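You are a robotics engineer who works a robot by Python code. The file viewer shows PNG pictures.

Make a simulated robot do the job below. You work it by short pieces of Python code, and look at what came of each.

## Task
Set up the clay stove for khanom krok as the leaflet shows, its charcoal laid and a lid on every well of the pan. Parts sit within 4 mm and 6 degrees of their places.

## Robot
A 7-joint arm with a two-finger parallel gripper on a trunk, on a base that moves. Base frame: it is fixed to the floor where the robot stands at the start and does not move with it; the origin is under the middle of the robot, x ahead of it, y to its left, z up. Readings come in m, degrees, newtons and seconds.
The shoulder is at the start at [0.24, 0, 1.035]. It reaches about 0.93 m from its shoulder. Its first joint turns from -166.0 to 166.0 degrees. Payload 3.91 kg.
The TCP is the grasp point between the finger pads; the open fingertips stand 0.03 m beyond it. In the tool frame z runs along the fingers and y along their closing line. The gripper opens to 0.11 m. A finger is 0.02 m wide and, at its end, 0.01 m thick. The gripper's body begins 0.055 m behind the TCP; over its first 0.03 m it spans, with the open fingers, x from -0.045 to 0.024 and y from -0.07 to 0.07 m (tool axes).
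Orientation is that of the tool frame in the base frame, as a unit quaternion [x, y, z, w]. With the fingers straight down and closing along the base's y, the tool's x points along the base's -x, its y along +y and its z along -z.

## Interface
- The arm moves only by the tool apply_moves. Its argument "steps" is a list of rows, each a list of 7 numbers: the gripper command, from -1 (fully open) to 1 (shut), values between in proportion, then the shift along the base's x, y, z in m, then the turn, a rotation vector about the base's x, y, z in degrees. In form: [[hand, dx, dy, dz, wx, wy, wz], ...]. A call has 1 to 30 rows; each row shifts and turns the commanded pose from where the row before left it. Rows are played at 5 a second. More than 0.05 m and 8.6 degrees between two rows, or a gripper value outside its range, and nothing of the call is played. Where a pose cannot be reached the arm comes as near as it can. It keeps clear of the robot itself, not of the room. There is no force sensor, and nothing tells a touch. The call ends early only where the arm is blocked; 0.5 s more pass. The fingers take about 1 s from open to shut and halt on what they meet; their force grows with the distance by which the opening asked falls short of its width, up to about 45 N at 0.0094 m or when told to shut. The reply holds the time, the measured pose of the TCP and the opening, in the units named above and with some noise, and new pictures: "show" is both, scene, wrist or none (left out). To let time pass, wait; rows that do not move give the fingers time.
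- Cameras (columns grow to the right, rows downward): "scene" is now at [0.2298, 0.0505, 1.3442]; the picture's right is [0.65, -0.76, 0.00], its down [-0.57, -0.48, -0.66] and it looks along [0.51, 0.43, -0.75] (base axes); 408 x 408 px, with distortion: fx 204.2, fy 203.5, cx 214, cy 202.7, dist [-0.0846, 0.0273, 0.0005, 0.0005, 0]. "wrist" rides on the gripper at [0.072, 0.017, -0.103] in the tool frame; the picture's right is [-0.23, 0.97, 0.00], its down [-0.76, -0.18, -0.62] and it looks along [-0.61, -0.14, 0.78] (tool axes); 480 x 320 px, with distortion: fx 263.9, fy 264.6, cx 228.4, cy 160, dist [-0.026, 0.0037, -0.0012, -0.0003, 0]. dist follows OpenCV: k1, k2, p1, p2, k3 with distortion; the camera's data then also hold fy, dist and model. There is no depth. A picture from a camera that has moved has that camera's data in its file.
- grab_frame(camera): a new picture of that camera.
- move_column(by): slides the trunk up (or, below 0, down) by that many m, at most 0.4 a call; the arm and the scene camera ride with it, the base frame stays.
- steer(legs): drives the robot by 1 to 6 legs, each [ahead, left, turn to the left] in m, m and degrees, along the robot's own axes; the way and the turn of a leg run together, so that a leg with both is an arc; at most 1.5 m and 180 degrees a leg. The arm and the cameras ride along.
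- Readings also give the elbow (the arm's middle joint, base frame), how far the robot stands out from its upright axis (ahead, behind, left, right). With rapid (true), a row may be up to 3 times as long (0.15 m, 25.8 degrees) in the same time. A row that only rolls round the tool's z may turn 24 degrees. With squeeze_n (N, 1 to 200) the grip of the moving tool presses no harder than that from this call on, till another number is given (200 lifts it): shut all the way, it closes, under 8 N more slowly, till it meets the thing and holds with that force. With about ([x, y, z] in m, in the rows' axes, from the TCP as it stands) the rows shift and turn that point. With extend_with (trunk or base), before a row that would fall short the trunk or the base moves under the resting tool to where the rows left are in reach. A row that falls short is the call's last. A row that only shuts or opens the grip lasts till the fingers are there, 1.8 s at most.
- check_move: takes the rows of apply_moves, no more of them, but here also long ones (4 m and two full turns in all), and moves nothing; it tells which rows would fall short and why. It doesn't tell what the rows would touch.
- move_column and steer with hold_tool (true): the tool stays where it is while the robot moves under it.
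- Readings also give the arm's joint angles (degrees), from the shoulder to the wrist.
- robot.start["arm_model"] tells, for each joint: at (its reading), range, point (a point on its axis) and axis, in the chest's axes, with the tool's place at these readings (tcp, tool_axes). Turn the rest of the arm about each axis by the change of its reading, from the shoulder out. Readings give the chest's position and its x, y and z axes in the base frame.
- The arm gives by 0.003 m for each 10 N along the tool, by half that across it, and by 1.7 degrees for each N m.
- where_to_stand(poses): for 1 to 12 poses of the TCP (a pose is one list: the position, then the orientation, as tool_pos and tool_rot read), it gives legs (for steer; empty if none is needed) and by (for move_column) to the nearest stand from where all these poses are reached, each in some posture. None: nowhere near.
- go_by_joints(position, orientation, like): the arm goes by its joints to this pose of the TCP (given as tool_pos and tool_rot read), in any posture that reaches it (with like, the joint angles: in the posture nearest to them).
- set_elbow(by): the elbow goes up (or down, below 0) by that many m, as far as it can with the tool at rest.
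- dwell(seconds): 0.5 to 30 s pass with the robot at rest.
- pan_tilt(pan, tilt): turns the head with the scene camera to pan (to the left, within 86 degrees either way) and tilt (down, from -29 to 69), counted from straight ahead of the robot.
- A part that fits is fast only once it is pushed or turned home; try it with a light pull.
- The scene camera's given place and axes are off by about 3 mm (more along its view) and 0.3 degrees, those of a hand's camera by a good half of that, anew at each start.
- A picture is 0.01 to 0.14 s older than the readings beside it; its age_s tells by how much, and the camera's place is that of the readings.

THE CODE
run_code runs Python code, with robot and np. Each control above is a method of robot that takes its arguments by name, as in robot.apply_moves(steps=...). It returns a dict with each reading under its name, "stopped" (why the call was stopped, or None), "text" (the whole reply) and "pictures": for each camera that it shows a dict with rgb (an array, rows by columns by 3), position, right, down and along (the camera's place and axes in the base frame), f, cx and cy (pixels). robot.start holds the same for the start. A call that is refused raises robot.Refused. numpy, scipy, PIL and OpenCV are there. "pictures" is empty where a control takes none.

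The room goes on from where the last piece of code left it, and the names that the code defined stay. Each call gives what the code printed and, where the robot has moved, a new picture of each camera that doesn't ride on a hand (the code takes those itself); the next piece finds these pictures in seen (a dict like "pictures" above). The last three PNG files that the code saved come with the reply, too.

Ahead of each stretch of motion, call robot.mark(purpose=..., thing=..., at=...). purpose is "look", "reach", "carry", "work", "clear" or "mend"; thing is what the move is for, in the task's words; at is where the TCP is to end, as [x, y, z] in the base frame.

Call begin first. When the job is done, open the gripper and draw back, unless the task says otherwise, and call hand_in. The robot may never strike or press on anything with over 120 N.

Request:
begin()

```text
The code runs in /workdir/runs/start0.
clock: 0.0
tool_pos: [0.6388, -0.1919, 1.0471]
tool_rot: [0.0, 1.0, 0.0, 0.0]
grip_width: 0.11
joint angles: [-32.5, 113.1, 73.8, 105.3, 63.2, 98.2, 101.9]
elbow: [0.5335, 0.1478, 1.1847]
trunk travel left (down, up): [-0.55, 0.132]
robot x, y, heading: [-0.0016, 0.0004, -0.0]
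stands out: [0.683, 0.34, 0.34, 0.34]
chest position: [0.1401, 0.0001, 1.0343]
chest axes: [[1.0, 0.0, 0.0], [0.0, 1.0, 0.0], [0.0, 0.0, 1.0]]
head pan, tilt: [40.2, 48.5]
at 0 s; pictures: scene
```

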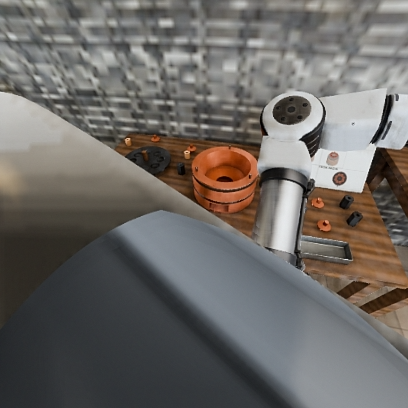

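```python
import numpy as np, cv2, json
from PIL import Image
print({k:(v if k!='pictures' else None) for k,v in robot.start.items()})
def save(p,name,scale=2):
    im=Image.fromarray(p['rgb'])
    im=im.resize((im.width*scale,im.height*scale),Image.LANCZOS)
    im.save(name)
r=robot.grab_frame(camera='scene')
p=r['pictures']['scene']
print({k:v for k,v in p.items() if k!='rgb'})
save(p,'s.png',3)
r=robot.grab_frame(camera='wrist')
p=r['pictures']['wrist']
print({k:v for k,v in p.items() if k!='rgb'})
save(p,'w.png',3)
```

```text
{'stopped': None, 'text': 'clock: 0.0\ntool_pos: [0.6388, -0.1919, 1.0471]\ntool_rot: [0.0, 1.0, 0.0, 0.0]\ngrip_width: 0.11\njoint angles: [-32.5, 113.1, 73.8, 105.3, 63.2, 98.2, 101.9]\nelbow: [0.5335, 0.1478, 1.1847]\ntrunk travel left (down, up): [-0.55, 0.132]\nrobot x, y, heading: [-0.0016, 0.0004, -0.0]\nstands out: [0.683, 0.34, 0.34, 0.34]\nchest position: [0.1401, 0.0001, 1.0343]\nchest axes: [[1.0, 0.0, 0.0], [0.0, 1.0, 0.0], [0.0, 0.0, 1.0]]\nhead pan, tilt: [40.2, 48.5]', 'clock': 0.0, 'tool_pos': [0.6388, -0.1919, 1.0471], 'tool_rot': [0.0, 1.0, 0.0, 0.0], 'grip_width': 0.11, 'joint angles': [-32.5, 113.1, 73.8, 105.3, 63.2, 98.2, 101.9], 'elbow': [0.5335, 0.1478, 1.1847], 'trunk travel left (down, up)': [-0.55, 0.132], 'robot x, y, heading': [-0.0016, 0.0004, -0.0], 'stands out': [0.683, 0.34, 0.34, 0.34], 'chest position': [0.1401, 0.0001, 1.0343], 'chest axes': [[1.0, 0.0, 0.0], [0.0, 1.0, 0.0], [0.0, 0.0, 1.0]], 'head pan, tilt': [40.2, 48.5], 'pictures': None, 'arm_model': {'at': [-32.53, 113.1, 73.81, 105.32, 63.21, 98.24, 101.93], 'range': [[-164.0, 164.0], [-66.0, 124.0], [-147.0, 147.0], [2.0, 147.0], [-164.0, 164.0], [-115.0, 115.0], [-172.0, 172.0]], 'point': [[0.1, 0.0, 0.1], [0.1, 0.0, 0.0], [0.1837, 0.0534, 0.0424],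 [0.3941, 0.1474, 0.1503], [0.448, 0.0446, 0.1826], [0.498, -0.1924, 0.2178], [0.4981, -0.1924, 0.1478]], 'axis': [[0.0, 0.0, -1.0], [0.5378, -0.8431, 0.0], [0.7755, 0.4947, 0.3924], [0.4676, -0.0323, -0.8833], [0.2043, -0.9683, 0.1436], [0.9784, 0.2065, 0.0002], [0.0003, -0.0003, -1.0]], 'slides': [False, False, False, False, False, False, False], 'tcp': [0.4981, -0.1925, 0.0128], 'tool_axes': [[-1.0, 0.0002, -0.0003], [0.0002, 1.0, -0.0003], [0.0003, -0.0003, -1.0]]}}
{'position': array([0.2298, 0.0505, 1.3442]), 'right': array([ 0.6455, -0.7637,  0.    ]), 'down': array([-0.5721, -0.4836, -0.6624]), 'along': array([ 0.5059,  0.4276, -0.7491]), 'f': 204.2, 'cx': 214.0, 'cy': 202.7, 'fy': 203.5, 'dist': array([-0.0846,  0.0273,  0.0005,  0.0005,  0.    ]), 'model': 'radial', 'age_s': 0.048}
{'position': array([ 0.5656, -0.1756,  1.1515]), 'right': array([2.262e-01, 9.741e-01, 1.000e-04]), 'down': array([ 0.7617, -0.177 ,  0.6234]), 'along': array([ 0.6072, -0.1409, -0.782 ]), 'f': 263.9, 'cx': 228.4, 'cy': 160.0, 'fy': 264.6, 'dist': array([-0.026 ,  0.0037, -0.0012, -0.0003,  0.    ]), 'model': 'radial', 'age_s': 0.048}
at 0 s; pictures: s.png, w.png
```

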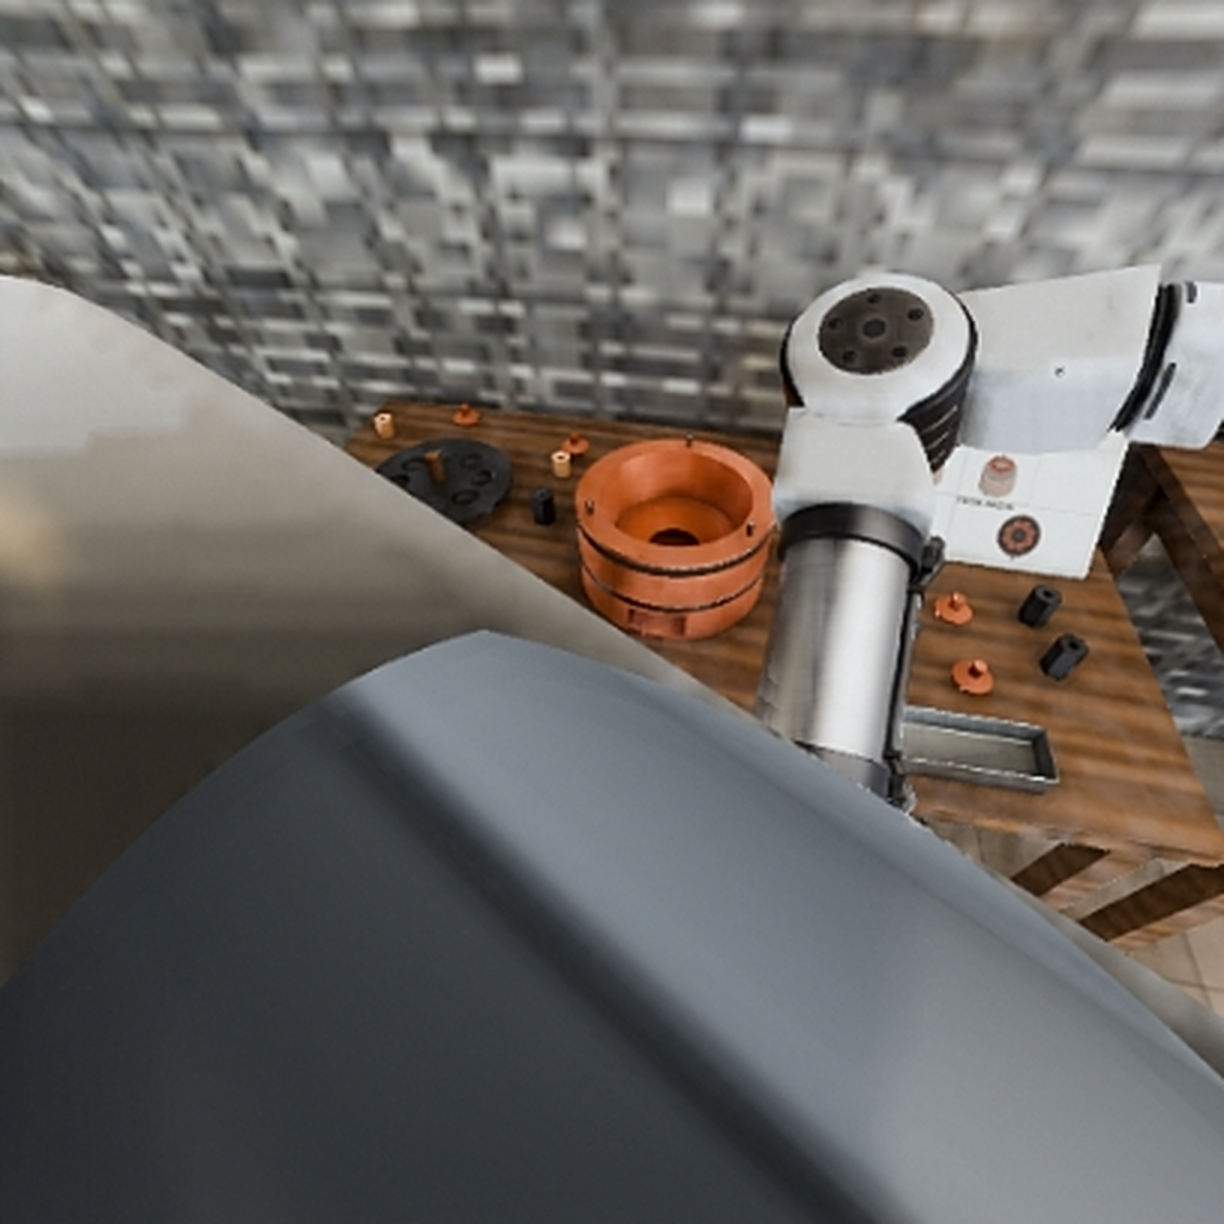

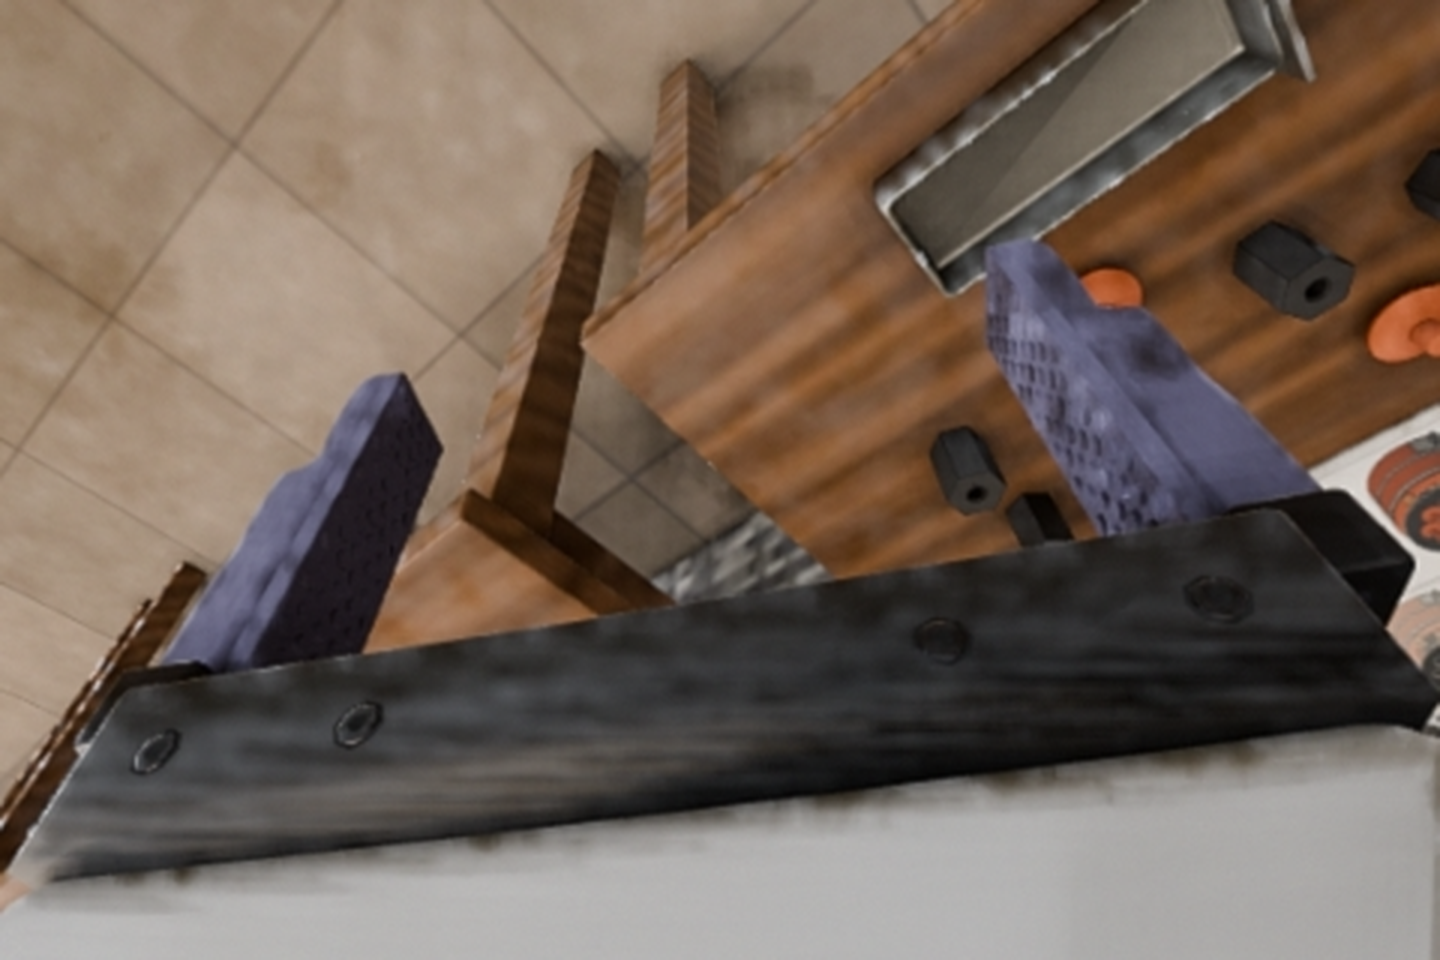

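```python
from scipy.spatial.transform import Rotation as Rot
def Kof(p): return np.array([[p['f'],0,p['cx']],[0,p['fy'],p['cy']],[0,0,1.]])
def Rof(p): return np.array([p['right'],p['down'],p['along']]).T
def ray(p,u,v):
    x=cv2.undistortPointsIter(np.array([[[u,v]]],float),Kof(p),np.array(p['dist'],float),None,None,(3,50,1e-9))[0,0]
    d=Rof(p)@np.array([x[0],x[1],1.]); return np.array(p['position']),d/np.linalg.norm(d)
def onz(p,u,v,z):
    o,d=ray(p,u,v); return o+d*(z-o[2])/d[2]
def proj(p,P):
    P=np.atleast_2d(np.array(P,float))
    Q=(P-p['position'])@Rof(p)
    return cv2.projectPoints(Q,np.zeros(3),np.zeros(3),Kof(p),np.array(p['dist'],float))[0][:,0]
def tri(*obs):
    A=np.zeros((3,3));b=np.zeros(3);rs=[]
    for p,u,v in obs:
        o,d=ray(p,u,v);M=np.eye(3)-np.outer(d,d);A+=M;b+=M@o;rs.append((o,M))
    X=np.linalg.solve(A,b)
    return X,[round(float(np.linalg.norm(M@(X-o))),4) for o,M in rs]
def up(u,v,s,x0=0,y0=0): return ((u+.5)/s-.5+x0,(v+.5)/s-.5+y0)
S0=robot.grab_frame(camera='scene')['pictures']['scene']
W0=robot.grab_frame(camera='wrist')['pictures']['wrist']
np.set_printoptions(precision=4,suppress=True)
print(tri((S0,*up(1073,643,3)),(W0,*up(977,493,3))))
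print(tri((S0,*up(1056,782,3)),(W0,*up(877,187,3))))
print(tri((S0,*up(1043,728,3)),(W0,*up(948,294,3))))
def crop(p,x0,y0,x1,y1,s,name):
    im=Image.fromarray(p['rgb'][y0:y1,x0:x1]); im=im.resize((im.width*s,im.height*s),Image.BICUBIC); im.save(name)
crop(S0,110,120,270,225,8,'a.png')
crop(S0,290,135,408,295,8,'b.png')
```

```text
(array([ 0.9222, -0.0656,  0.7631]), [0.0028, 0.0028])
(array([ 0.7178, -0.1088,  0.7552]), [0.0053, 0.0053])
(array([ 0.7861, -0.0764,  0.7476]), [0.0024, 0.0024])
at 0 s; pictures: a.png, b.png
```

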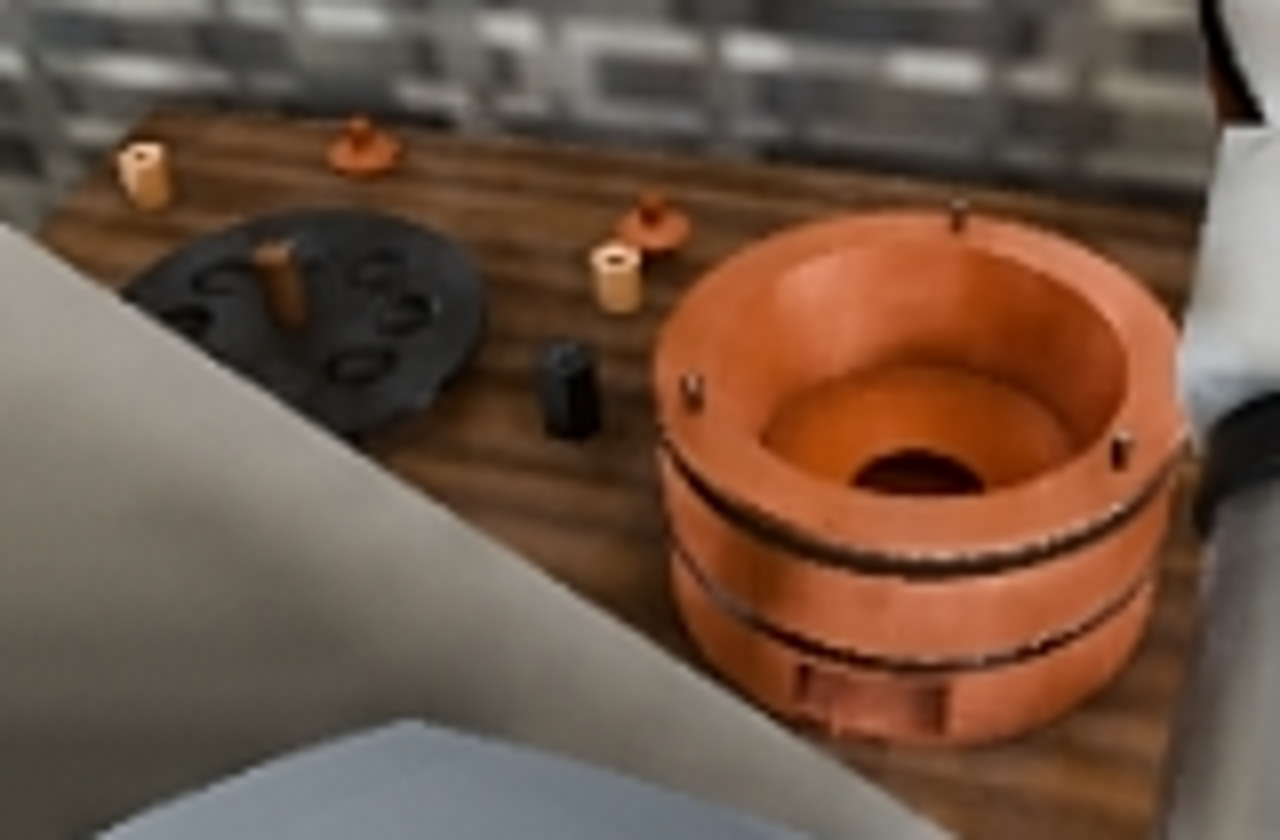

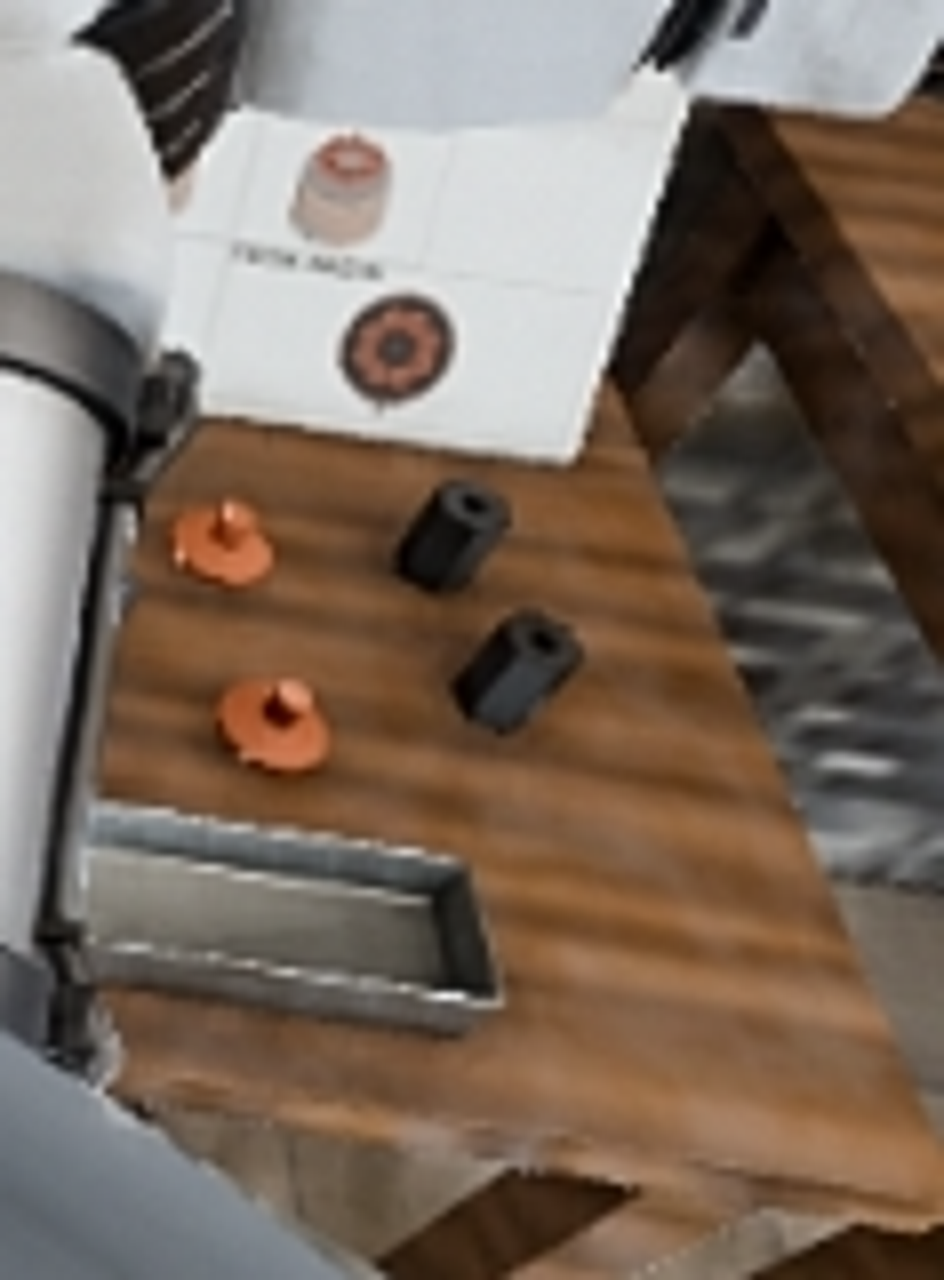

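```python
zt=0.72
for n,(u,v) in dict(corner_fr=(585,340),edge_f=(965,0),edge_r=(830,577),lid=(1110,300),ch1=(1280,265),ch2=(1440,190),lid2=(1420,330),leaf=(1312,470),leaf2=(1440,402)).items():
    print(n,onz(W0,*up(u,v,3),zt))
print()
for n,(u,v) in dict(corner_bl=(388,402),edge_l=(345,445),edge_b=(775,440),edge_f=(925,822),edge_f2=(1222,866),edge_r=(1100,552),leaf_br=(1086,578),leaf_b=(945,561),stove_front=(672,638),pan=(445,485),peg1=(384,433),peg2=(561,472),lid1=(466,416),lid2=(575,445),ch=(543,517),lid3=(953,610),lid4=(972,678),ch2=(1032,618),ch3=(1054,668)).items():
    print(n,onz(S0,*up(u,v,3),zt))
```

```text
corner_fr [ 0.7797 -0.2887  0.72  ]
edge_f [ 0.6478 -0.059   0.72  ]
edge_r [ 1.018  -0.1665  0.72  ]
lid [0.8243 0.0229 0.72  ]
ch1 [0.8233 0.1185 0.72  ]
ch2 [0.7964 0.1966 0.72  ]
lid2 [0.8881 0.2146 0.72  ]
leaf [0.9909 0.176  0.72  ]
leaf2 [0.9492 0.2461 0.72  ]

corner_bl [0.7465 1.1593 0.72  ]
edge_l [0.6062 1.0892 0.72  ]
edge_b [1.1229 0.4899 0.72  ]
edge_f [ 0.6135 -0.0166  0.72  ]
edge_f2 [ 0.7666 -0.282   0.72  ]
edge_r [ 1.2002 -0.058   0.72  ]
leaf_br [ 1.1232 -0.0552  0.72  ]
leaf_b [1.0161 0.1246 0.72  ]
stove_front [0.6372 0.3453 0.72  ]
pan [0.6499 0.8423 0.72  ]
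peg1 [0.6758 1.0657 0.72  ]
peg2 [0.8007 0.7167 0.72  ]
lid1 [0.8122 0.9903 0.72  ]
lid2 [0.8748 0.7562 0.72  ]
ch [0.6982 0.653  0.72  ]
lid3 [0.9275 0.0777 0.72  ]
lid4 [0.8307 0.0142 0.72  ]
ch2 [ 0.9866 -0.015   0.72  ]
ch3 [ 0.9168 -0.0651  0.72  ]
at 0 s; pictures: none, as the robot has not moved
```

```python
TH=np.radians(30.0)
RT=Rot.from_euler('z',TH)
def T(n,s,z): return RT.apply([n,s,z])
def Ti(P): return RT.inv().apply(P)
PICS={}
def grab(cam='wrist',name=None):
    p=robot.grab_frame(camera=cam)['pictures'][cam]
    if name: PICS[name]=p
    return p
PICS['S0']=S0;PICS['W0']=W0
robot.mark(purpose='look',thing='table with the stove parts and leaflet',at=list(T(0.68,-0.18,1.047)))
r=robot.steer(legs=[[0.04,0.01,30]])
print(r['text'])
S1=grab('scene','S1')
r=robot.pan_tilt(pan=-8,tilt=42)
print(r['text'])
S2=grab('scene','S2'); W1=grab('wrist','W1')
save(S1,'a.png',3);save(S2,'b.png',3);save(W1,'c.png',3)
```

```text
clock: 2.0
tool_pos: [0.6842, 0.1743, 1.0477]
tool_rot: [-0.26, 0.966, -0.001, 0.001]
grip_width: 0.11
joint angles: [-32.5, 113.1, 73.8, 105.3, 63.2, 98.2, 101.9]
elbow: [0.4233, 0.416, 1.1854]
trunk travel left (down, up): [-0.55, 0.132]
robot x, y, heading: [0.034, 0.0172, 30.6]
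stands out: [0.683, 0.34, 0.34, 0.34]
chest position: [0.1581, 0.09, 1.0357]
chest axes: [[0.8636, 0.5042, 0.0003], [-0.5042, 0.8636, 0.0002], [-0.0001, -0.0003, 1.0]]
head pan, tilt: [40.2, 48.5]
clock: 3.5
tool_pos: [0.6849, 0.1761, 1.0473]
tool_rot: [-0.262, 0.965, 0.0, 0.0]
grip_width: 0.11
joint angles: [-32.5, 113.1, 73.8, 105.3, 63.2, 98.2, 101.9]
elbow: [0.4233, 0.416, 1.1854]
trunk travel left (down, up): [-0.55, 0.132]
robot x, y, heading: [0.034, 0.0173, 30.6]
stands out: [0.683, 0.34, 0.34, 0.34]
chest position: [0.1582, 0.0903, 1.0357]
chest axes: [[0.8634, 0.5045, 0.0], [-0.5045, 0.8634, 0.0], [0.0, 0.0, 1.0]]
head pan, tilt: [-7.9, 42.0]
at 4 s; pictures: scene, a.png, b.png, c.png
```

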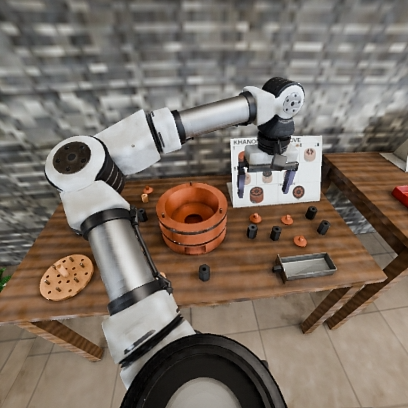

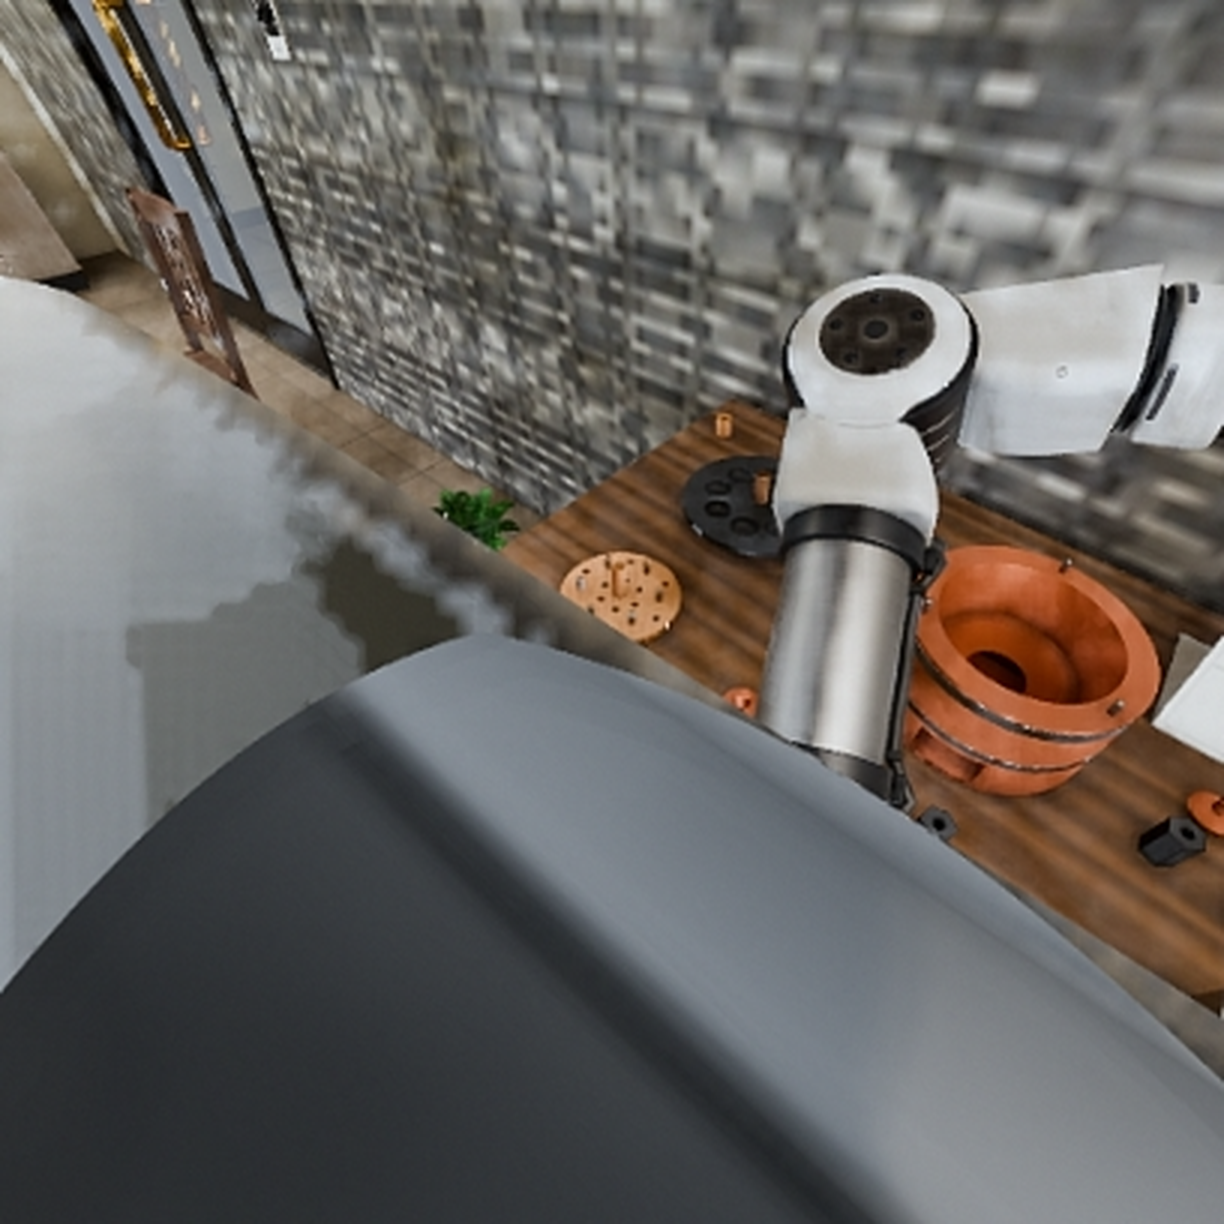

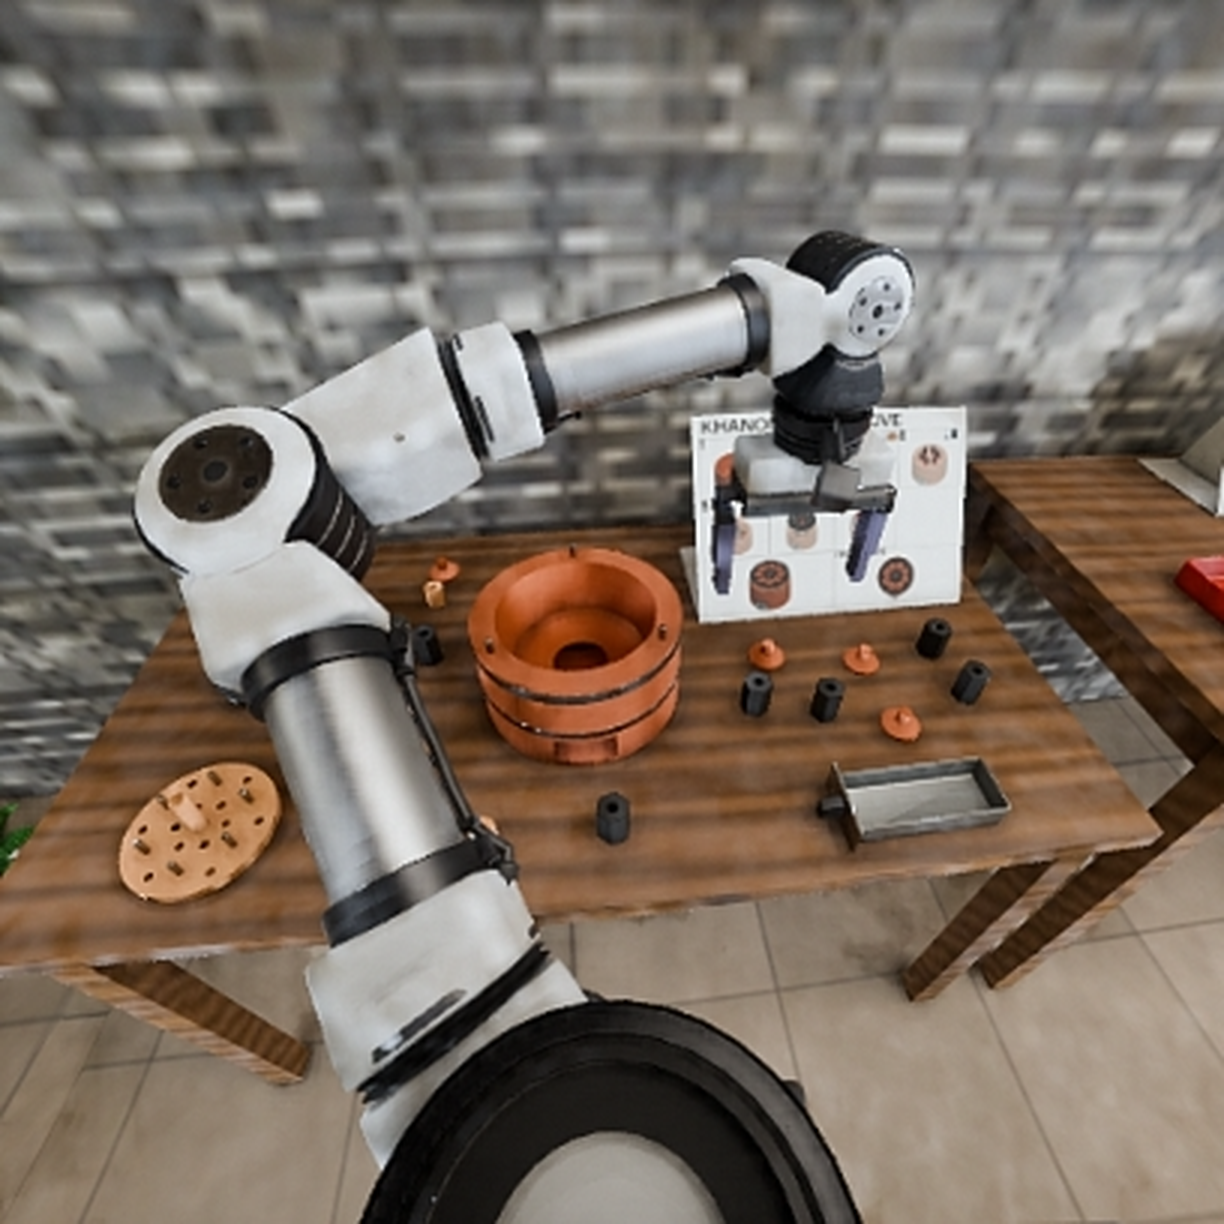

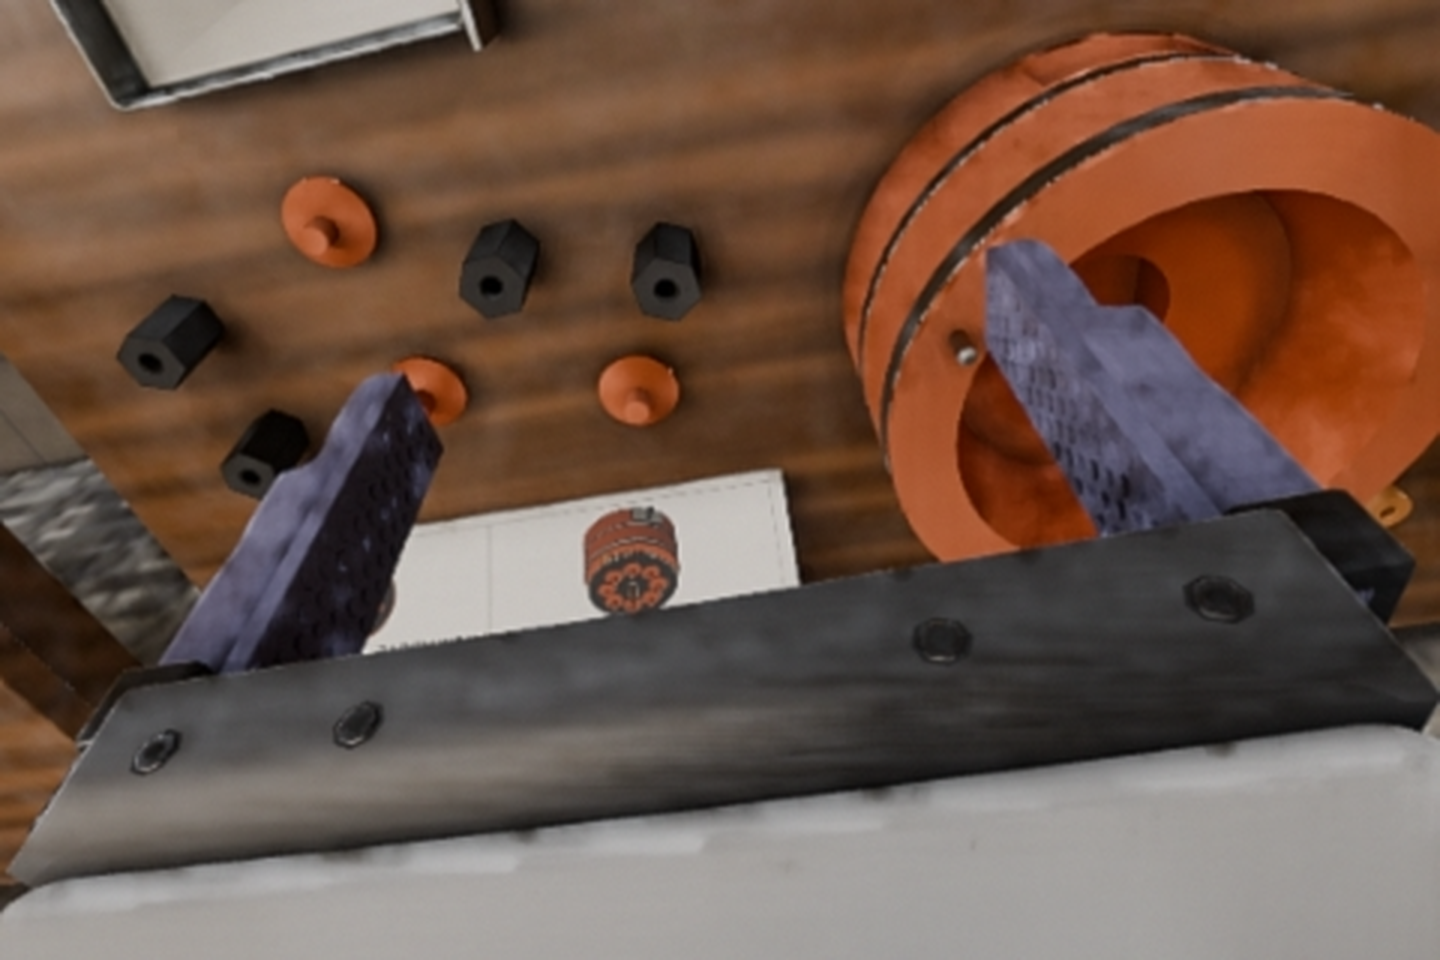

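```python
print(S2['position'],S1['position'])
def t3(*o): 
    X,e=tri(*o); return Ti(X),e
print('ch',t3((S2,*up(977,668,3)),(W1,*up(150,362,3)),(W0,*up(977,493,3)),(S0,*up(1073,643,3))))
print('ch',t3((S2,*up(831,686,3)),(W1,*up(490,286,3)),(W0,*up(1317,290,3))))
print('leaf bl',t3((S2,*up(699,622,3)),(W1,*up(781,469,3)),(S1,*up(1154,724,3))))
print('leaf br',t3((S2,*up(961,601,3)),(S0,*up(1086,578,3))))
print('tbl corner',t3((S2,*up(1162,831,3)),(W0,*up(584,342,3))))
for n,(u,v) in dict(bl=(699,622),br=(961,601)).items(): print(n,Ti(onz(S2,*up(u,v,3),0.72)))
for u,v in [(691,415),(966,406)]:
    o,d=ray(S2,*up(u,v,3));o=Ti(o);d=Ti(d)
    for s in ([-0.165,-0.175,-0.185] if u<800 else [-0.59,-0.6,-0.61]): print(o+d*(s-o[1])/d[1])
crop(S2,220,125,335,215,10,'a.png')
crop(S2,30,240,110,310,12,'b.png')
crop(S1,175,125,275,225,12,'c.png')
```

```text
[0.2604 0.1371 1.3535] [0.2091 0.1786 1.3443]
ch (array([ 0.7602, -0.5149,  0.7698]), [0.0034, 0.0026, 0.0036, 0.0029])
ch (array([ 0.7599, -0.3125,  0.7688]), [0.0025, 0.0015, 0.0013])
leaf bl (array([ 0.9437, -0.1831,  0.7277]), [0.0008, 0.0008, 0.0002])
leaf br (array([ 0.9262, -0.5954,  0.7372]), [0.0007, 0.0007])
tbl corner (array([ 0.5323, -0.6392,  0.7242]), [0.0021, 0.0021])
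bl [ 0.9523 -0.1845  0.72  ]
br [ 0.9447 -0.6126  0.72  ]
[ 0.9985 -0.165   1.0311]
[ 1.0444 -0.175   1.0101]
[ 1.0903 -0.185   0.989 ]
[ 1.0685 -0.59    0.9949]
[ 1.0819 -0.6     0.9887]
[ 1.0953 -0.61    0.9825]
at 4 s; pictures: a.png, b.png, c.png
```

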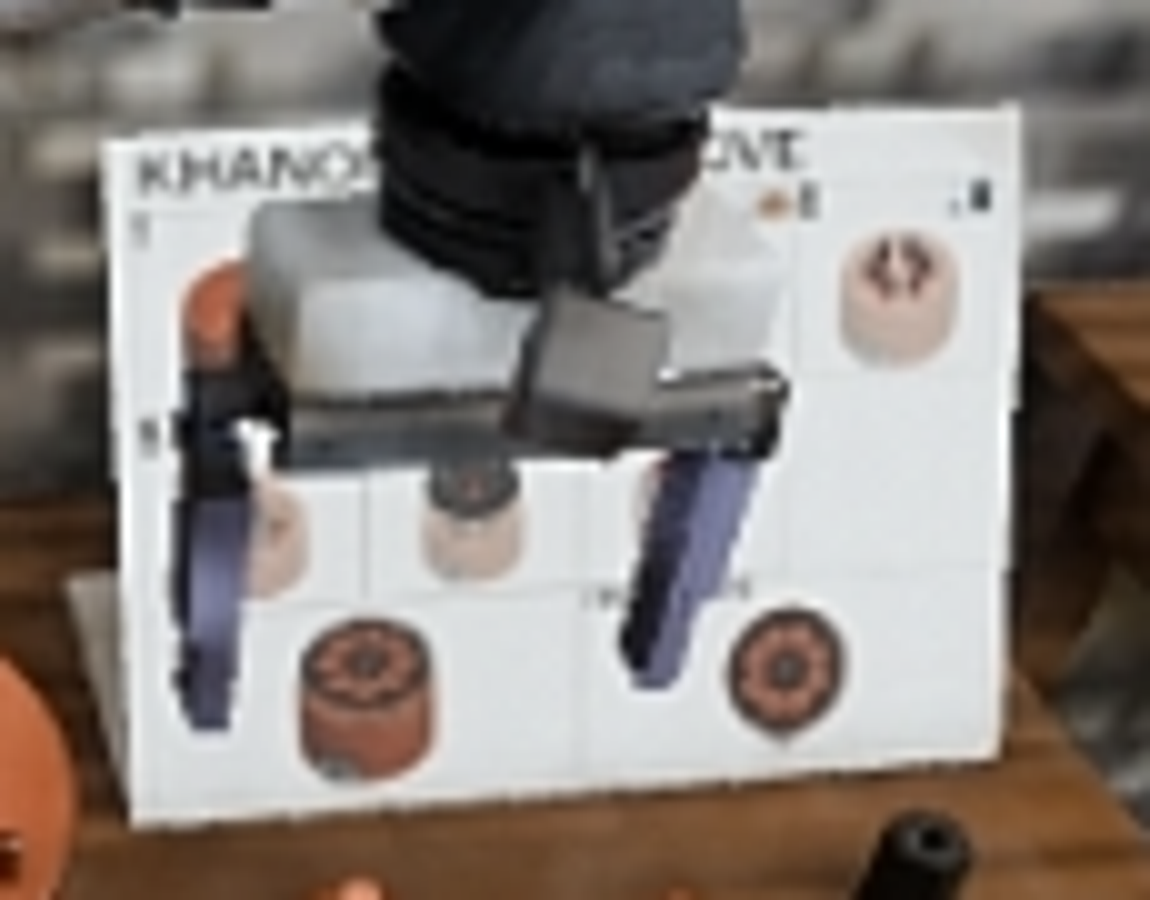

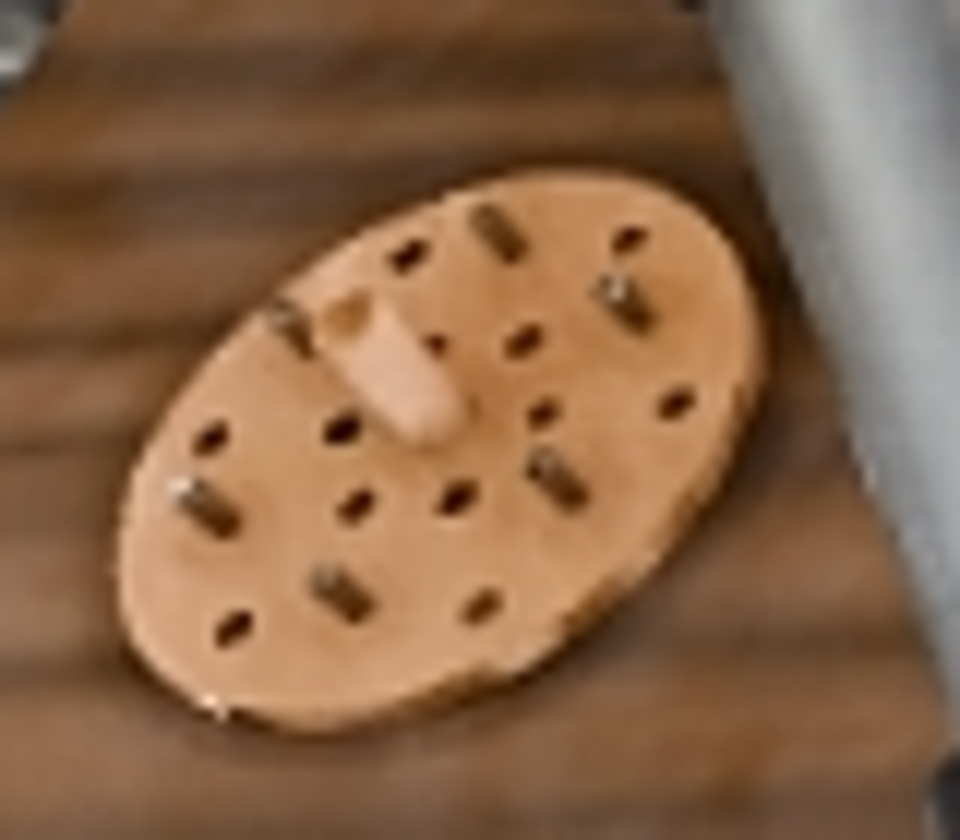

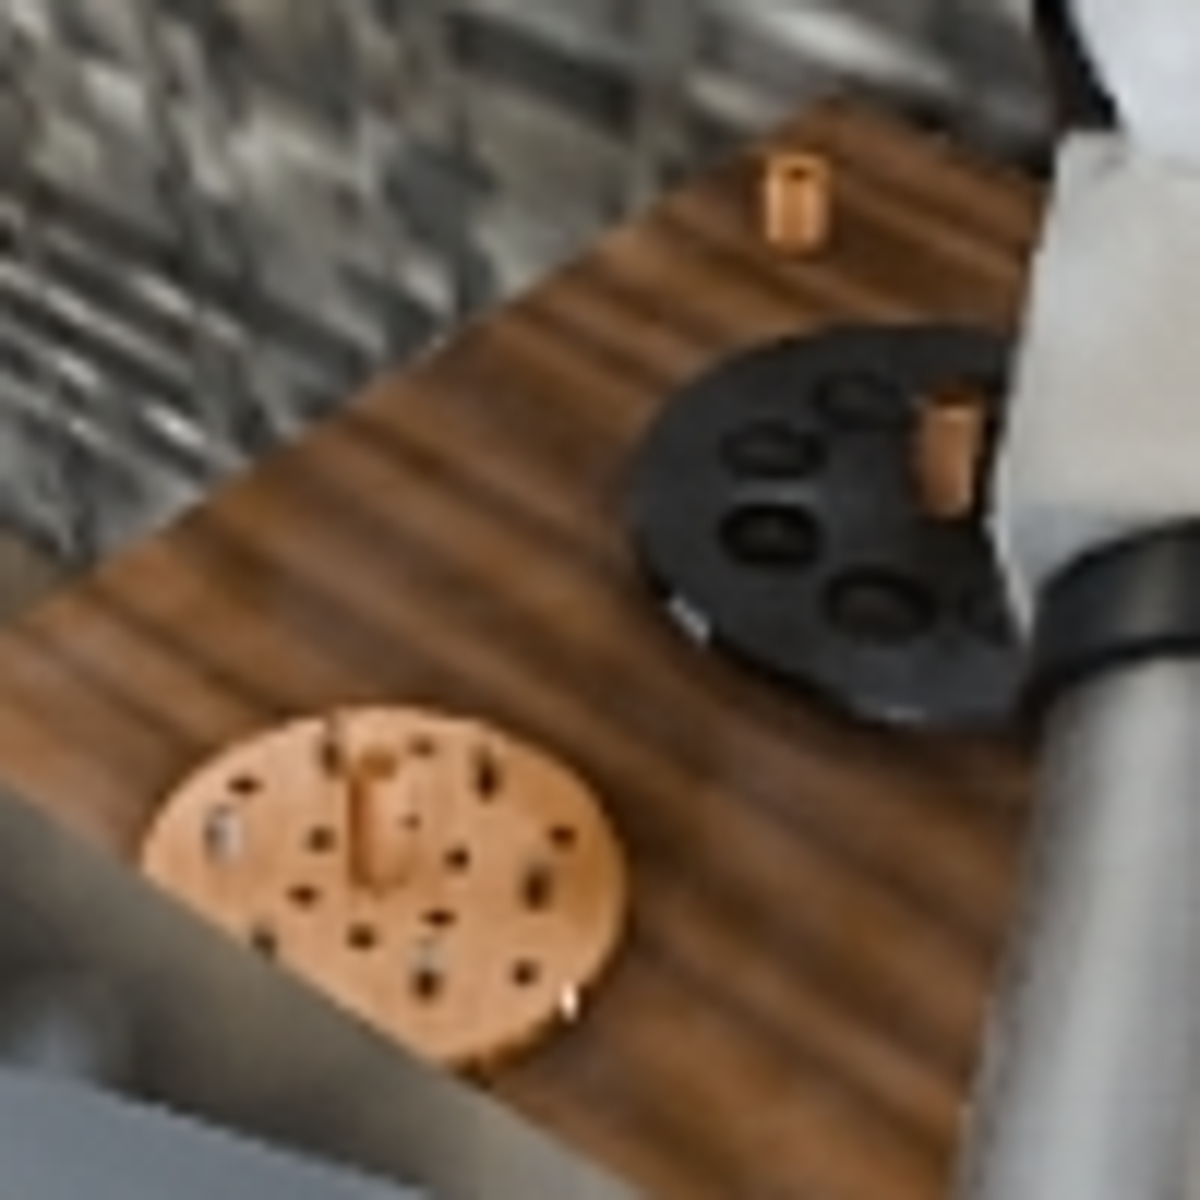

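```python
from scipy.spatial.transform import Slerp
r=robot.grab_frame(camera='wrist'); print(r.keys()); print(r['text'])
Rdown=Rot.from_quat([0,1,0,0])
def RD(yaw=0,pitch=0,roll=0):
    # table-frame tool orientation: down, pitched forward (fingers away from camera side), then yawed
    return RT*Rot.from_euler('z',yaw,degrees=True)*Rot.from_euler('y',-pitch,degrees=True)*Rot.from_euler('x',roll,degrees=True)*Rdown
CAMP=np.array([0.072,0.017,-0.103])
Rt0=Rot.from_quat(robot.start['tool_rot'])
print(Rt0.inv().apply(W0['position']-np.array(robot.start['tool_pos'])), Rt0.inv().as_matrix()@Rof(W0))
```

```text
dict_keys(['stopped', 'text', 'taken', 'pictures'])
taken
[ 0.0732  0.0163 -0.1044] [[-0.2262 -0.7617 -0.6072]
 [ 0.9741 -0.177  -0.1409]
 [-0.0001 -0.6234  0.782 ]]
at 4 s; pictures: none, as the robot has not moved
```

```python
ps=[grab('wrist') for i in range(6)]
for p in ps: print(p['position'],p['along'],p['right'],p['age_s'])
a=np.array([p['rgb'] for p in ps],float); print(a.std(0).mean())
print(W1['position'])
Rt=Rot.from_quat([-0.262, 0.965, 0.0, 0.0]); print(Rt.inv().apply(W1['position']-np.array([0.6849, 0.1761, 1.0473])),Rt.inv().as_matrix()@Rof(W1))
import inspect
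print([m for m in dir(robot) if not m.startswith('_')])
```

```text
[0.6139 0.1542 1.1518] [ 0.596   0.1843 -0.7816] [-0.295   0.9555  0.0004] 0.045
[0.6139 0.1542 1.1518] [ 0.596   0.1843 -0.7816] [-0.295   0.9555  0.0004] 0.045
[0.6139 0.1542 1.1518] [ 0.596   0.1843 -0.7816] [-0.295   0.9555  0.0004] 0.045
[0.6139 0.1542 1.1518] [ 0.596   0.1843 -0.7816] [-0.295   0.9555  0.0004] 0.045
[0.6139 0.1542 1.1518] [ 0.596   0.1843 -0.7816] [-0.295   0.9555  0.0004] 0.045
[0.6139 0.1542 1.1518] [ 0.596   0.1843 -0.7816] [-0.295   0.9555  0.0004] 0.045
3.9962769874818225
[0.6139 0.1542 1.1518]
[ 0.0723  0.017  -0.1045] [[-0.2287 -0.7608 -0.6074]
 [ 0.9735 -0.179  -0.1424]
 [-0.0004 -0.6238  0.7816]]
['Refused', 'start']
at 4 s; pictures: none, as the robot has not moved
```

```python
LOG=[]
ST=dict(p=np.array([0.6846,0.1752,1.0475]),R=Rot.from_quat([-0.261,0.9655,0,0]),g=-1.0,last=None)
def gw(w): return float(np.clip(1-2*w/0.11,-1,1))   # opening -> command
def grab(cam='wrist',name=None,n=8):
    ps=[robot.grab_frame(camera=cam)['pictures'][cam] for i in range(n)]
    p=dict(ps[-1]); p['rgb']=np.clip(np.mean([q['rgb'] for q in ps],0)+.5,0,255).astype(np.uint8)
    p['cam']=cam; p['read']=ST['last']; p['cmd']=(ST['p'].copy(),ST['R'])
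    if name: PICS[name]=p
    return p
def plan(wps,v=0.045,w=8.0,blend=0.05,ramp=2.0,start=None):
    # wps: list of dicts p (base frame), R, g, v (speed on the way to it), b (blend radius at it)
    s=start or ST
    P=[s['p']];Rs=[s['R']];G=[s['g']];V=[];B=[0]
    for q in wps:
        P.append(np.array(q.get('p',P[-1]),float));Rs.append(q.get('R',Rs[-1]));G.append(q.get('g',G[-1]));V.append(q.get('v',v));B.append(q.get('b',blend))
    n=len(V)
    def at(u):
        i=min(int(u),n-1);f=u-i
        return P[i]+f*(P[i+1]-P[i])
    L=[np.linalg.norm(P[i+1]-P[i]) for i in range(n)]
    us=np.linspace(0,n,n*200+1)
    pts=np.array([at(u) for u in us])
    for i in range(1,n):
        if B[i]<=0 or L[i-1]<1e-6 or L[i]<1e-6: continue
        fa=min(B[i]/L[i-1],0.5);fb=min(B[i]/L[i],0.5)
        A=at(i-fa);C=at(i+fb)
        for k,u in enumerate(us):
            if i-fa<u<i+fb:
                t=0.5*(u-(i-fa))/fa if u<=i else 0.5+0.5*(u-i)/fb
                pts[k]=(1-t)**2*A+2*t*(1-t)*P[i]+t*t*C
    sl=Slerp(np.arange(n+1),Rot.concatenate(Rs))
    rr=sl(us)
    dth=np.degrees((rr[1:]*rr[:-1].inv()).magnitude())
    dp=np.linalg.norm(np.diff(pts,axis=0),axis=1)
    vv=np.array([V[min(int(u),n-1)] for u in (us[1:]+us[:-1])/2])
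    dt=np.maximum(np.maximum(dp/vv,dth/w),1e-9)
    tau=np.r_[0,np.cumsum(dt)];Tt=tau[-1]
    rp=min(ramp,Tt);N=max(1,int(np.ceil(Tt+rp-1e-6)));tot=Tt+rp
    def prof(t):
        if rp<1e-6: return t
        if t<rp: return t*t/(2*rp)
        if t>tot-rp: return Tt-(tot-t)**2/(2*rp)
        return t-rp/2
    rows=[];pp=P[0];pr=Rs[0]
    for k in range(1,N+1):
        u=float(np.interp(prof(tot*k/N),tau,us)) if k<N else n
        p=np.array([np.interp(u,us,pts[:,j]) for j in range(3)]);R=sl(u)
        g=float(np.interp(u,np.arange(n+1),G))
        rows.append([g,*(p-pp),*np.degrees((R*pr.inv()).as_rotvec())]);pp=p;pr=R
    return [[float(x) for x in r] for r in rows]
def eul(R):
    M=(RT.inv()*R*Rdown.inv()); y,p,r_=M.as_euler('ZYX',degrees=True); return np.round([y,-p,r_],2)
def report(r):
    ST['last']={k:r[k] for k in r if k not in('pictures','text')}
    LOG.append(ST['last'])
    mp=np.array(r['tool_pos']);mR=Rot.from_quat(r['tool_rot'])
    print('t',r['clock'],'stopped',r['stopped'],'| tcp(T)',Ti(mp),'ypr',eul(mR),'| meas-cmd mm',np.round(Ti(mp-ST['p'])*1000,1),'deg',np.round(np.degrees(Ti((mR*ST['R'].inv()).as_rotvec())),2),'| w',r['grip_width'])
    print('  joints',r['joint angles'],'elbow(T)',Ti(r['elbow']),'chest(T)',Ti(r['chest position']))
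    if r['stopped']: print(r['text'])
def play(rows,**kw):
    for i in range(0,len(rows),30):
        ch=rows[i:i+30]
        r=robot.apply_moves(steps=ch,**kw)
        for q in ch:
            ST['p']=ST['p']+np.array(q[1:4]);ST['R']=Rot.from_rotvec(np.radians(q[4:7]))*ST['R'];ST['g']=q[0]
        if r['stopped']: break
    report(r); return r
def go(wps,kw={},**k):
    rows=plan(wps,**k); print(len(rows),'rows'); return play(rows,**kw)
def chk(wps,**k):
    rows=plan(wps,**k); r=robot.check_move(steps=rows[:30]); print(len(rows),r['text']); return r
def sync(r=None):
    r=r or ST['last']; ST['p']=np.array(r['tool_pos'],float);ST['R']=Rot.from_quat(r['tool_rot'])
RC=Rt0.inv().as_matrix()@Rof(W0)
CAMP=np.array([0.0725,0.0167,-0.1040])
def fake(p,R):
    q={k:W0[k] for k in('f','fy','cx','cy','dist')}; M=R.as_matrix()@RC
    q.update(position=p+R.apply(CAMP),right=M[:,0],down=M[:,1],along=M[:,2]); return q
Rl=RD(0,32)*Rot.from_euler('z',-13.1,degrees=True)
cam=T(0.715,-0.395,1.06)
pl=cam-Rl.apply(CAMP)
f=fake(pl,Rl); print(Ti(pl),Ti(f['along']),Ti(f['right']))
print(proj(f,[T(0.945,-0.184,0.725),T(0.945,-0.605,0.725),T(1.085,-0.184,0.99),T(1.085,-0.605,0.99)]))
chk([dict(p=pl,R=Rl)])
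```

```text
[ 0.8332 -0.3948  1.0112] [ 0.943   0.0004 -0.3329] [-0.0004  1.     -0.0002]
[[394.4373 -29.2526]
 [ 62.7045 -29.5848]
 [376.453  200.1548]
 [ 80.6045 200.1294]]
8 every row is in reach
at 4 s; pictures: scene
```

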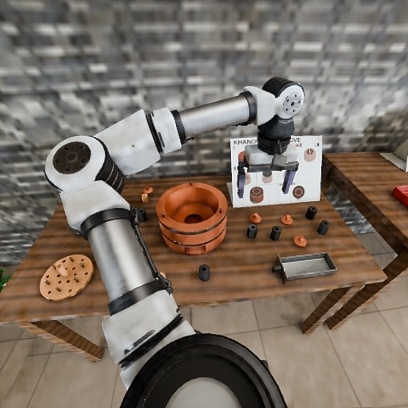

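```python
Rl=RD(0,37)*Rot.from_euler('z',-13.1,degrees=True)
cam=T(0.715,-0.385,1.06)
pl=cam-Rl.apply(CAMP)
robot.mark(purpose='look',thing='leaflet',at=list(pl))
go([dict(p=pl,R=Rl)])
L1=grab('wrist','L1',16); S3=grab('scene','S3',12)
im=Image.fromarray(L1['rgb'][0:230,40:420]).rotate(180); im.resize((im.width*4,im.height*4),Image.LANCZOS).save('a.png')
save(S3,'b.png',3)
```

```text
8 rows
t 5.5 stopped None | tcp(T) [ 0.8364 -0.3864  1.0222] ypr [16.17 35.82 -9.59] | meas-cmd mm [-0.6 -1.5  0.5] deg [ 0.06  0.08 -0.01] | w 0.11
  joints [0.8, 110.8, 91.9, 79.3, 105.6, 85.5, 86.4] elbow(T) [ 0.617  -0.0349  1.1602] chest(T) [ 0.181  -0.0001  1.0334]
at 6 s; pictures: scene, a.png, b.png
```

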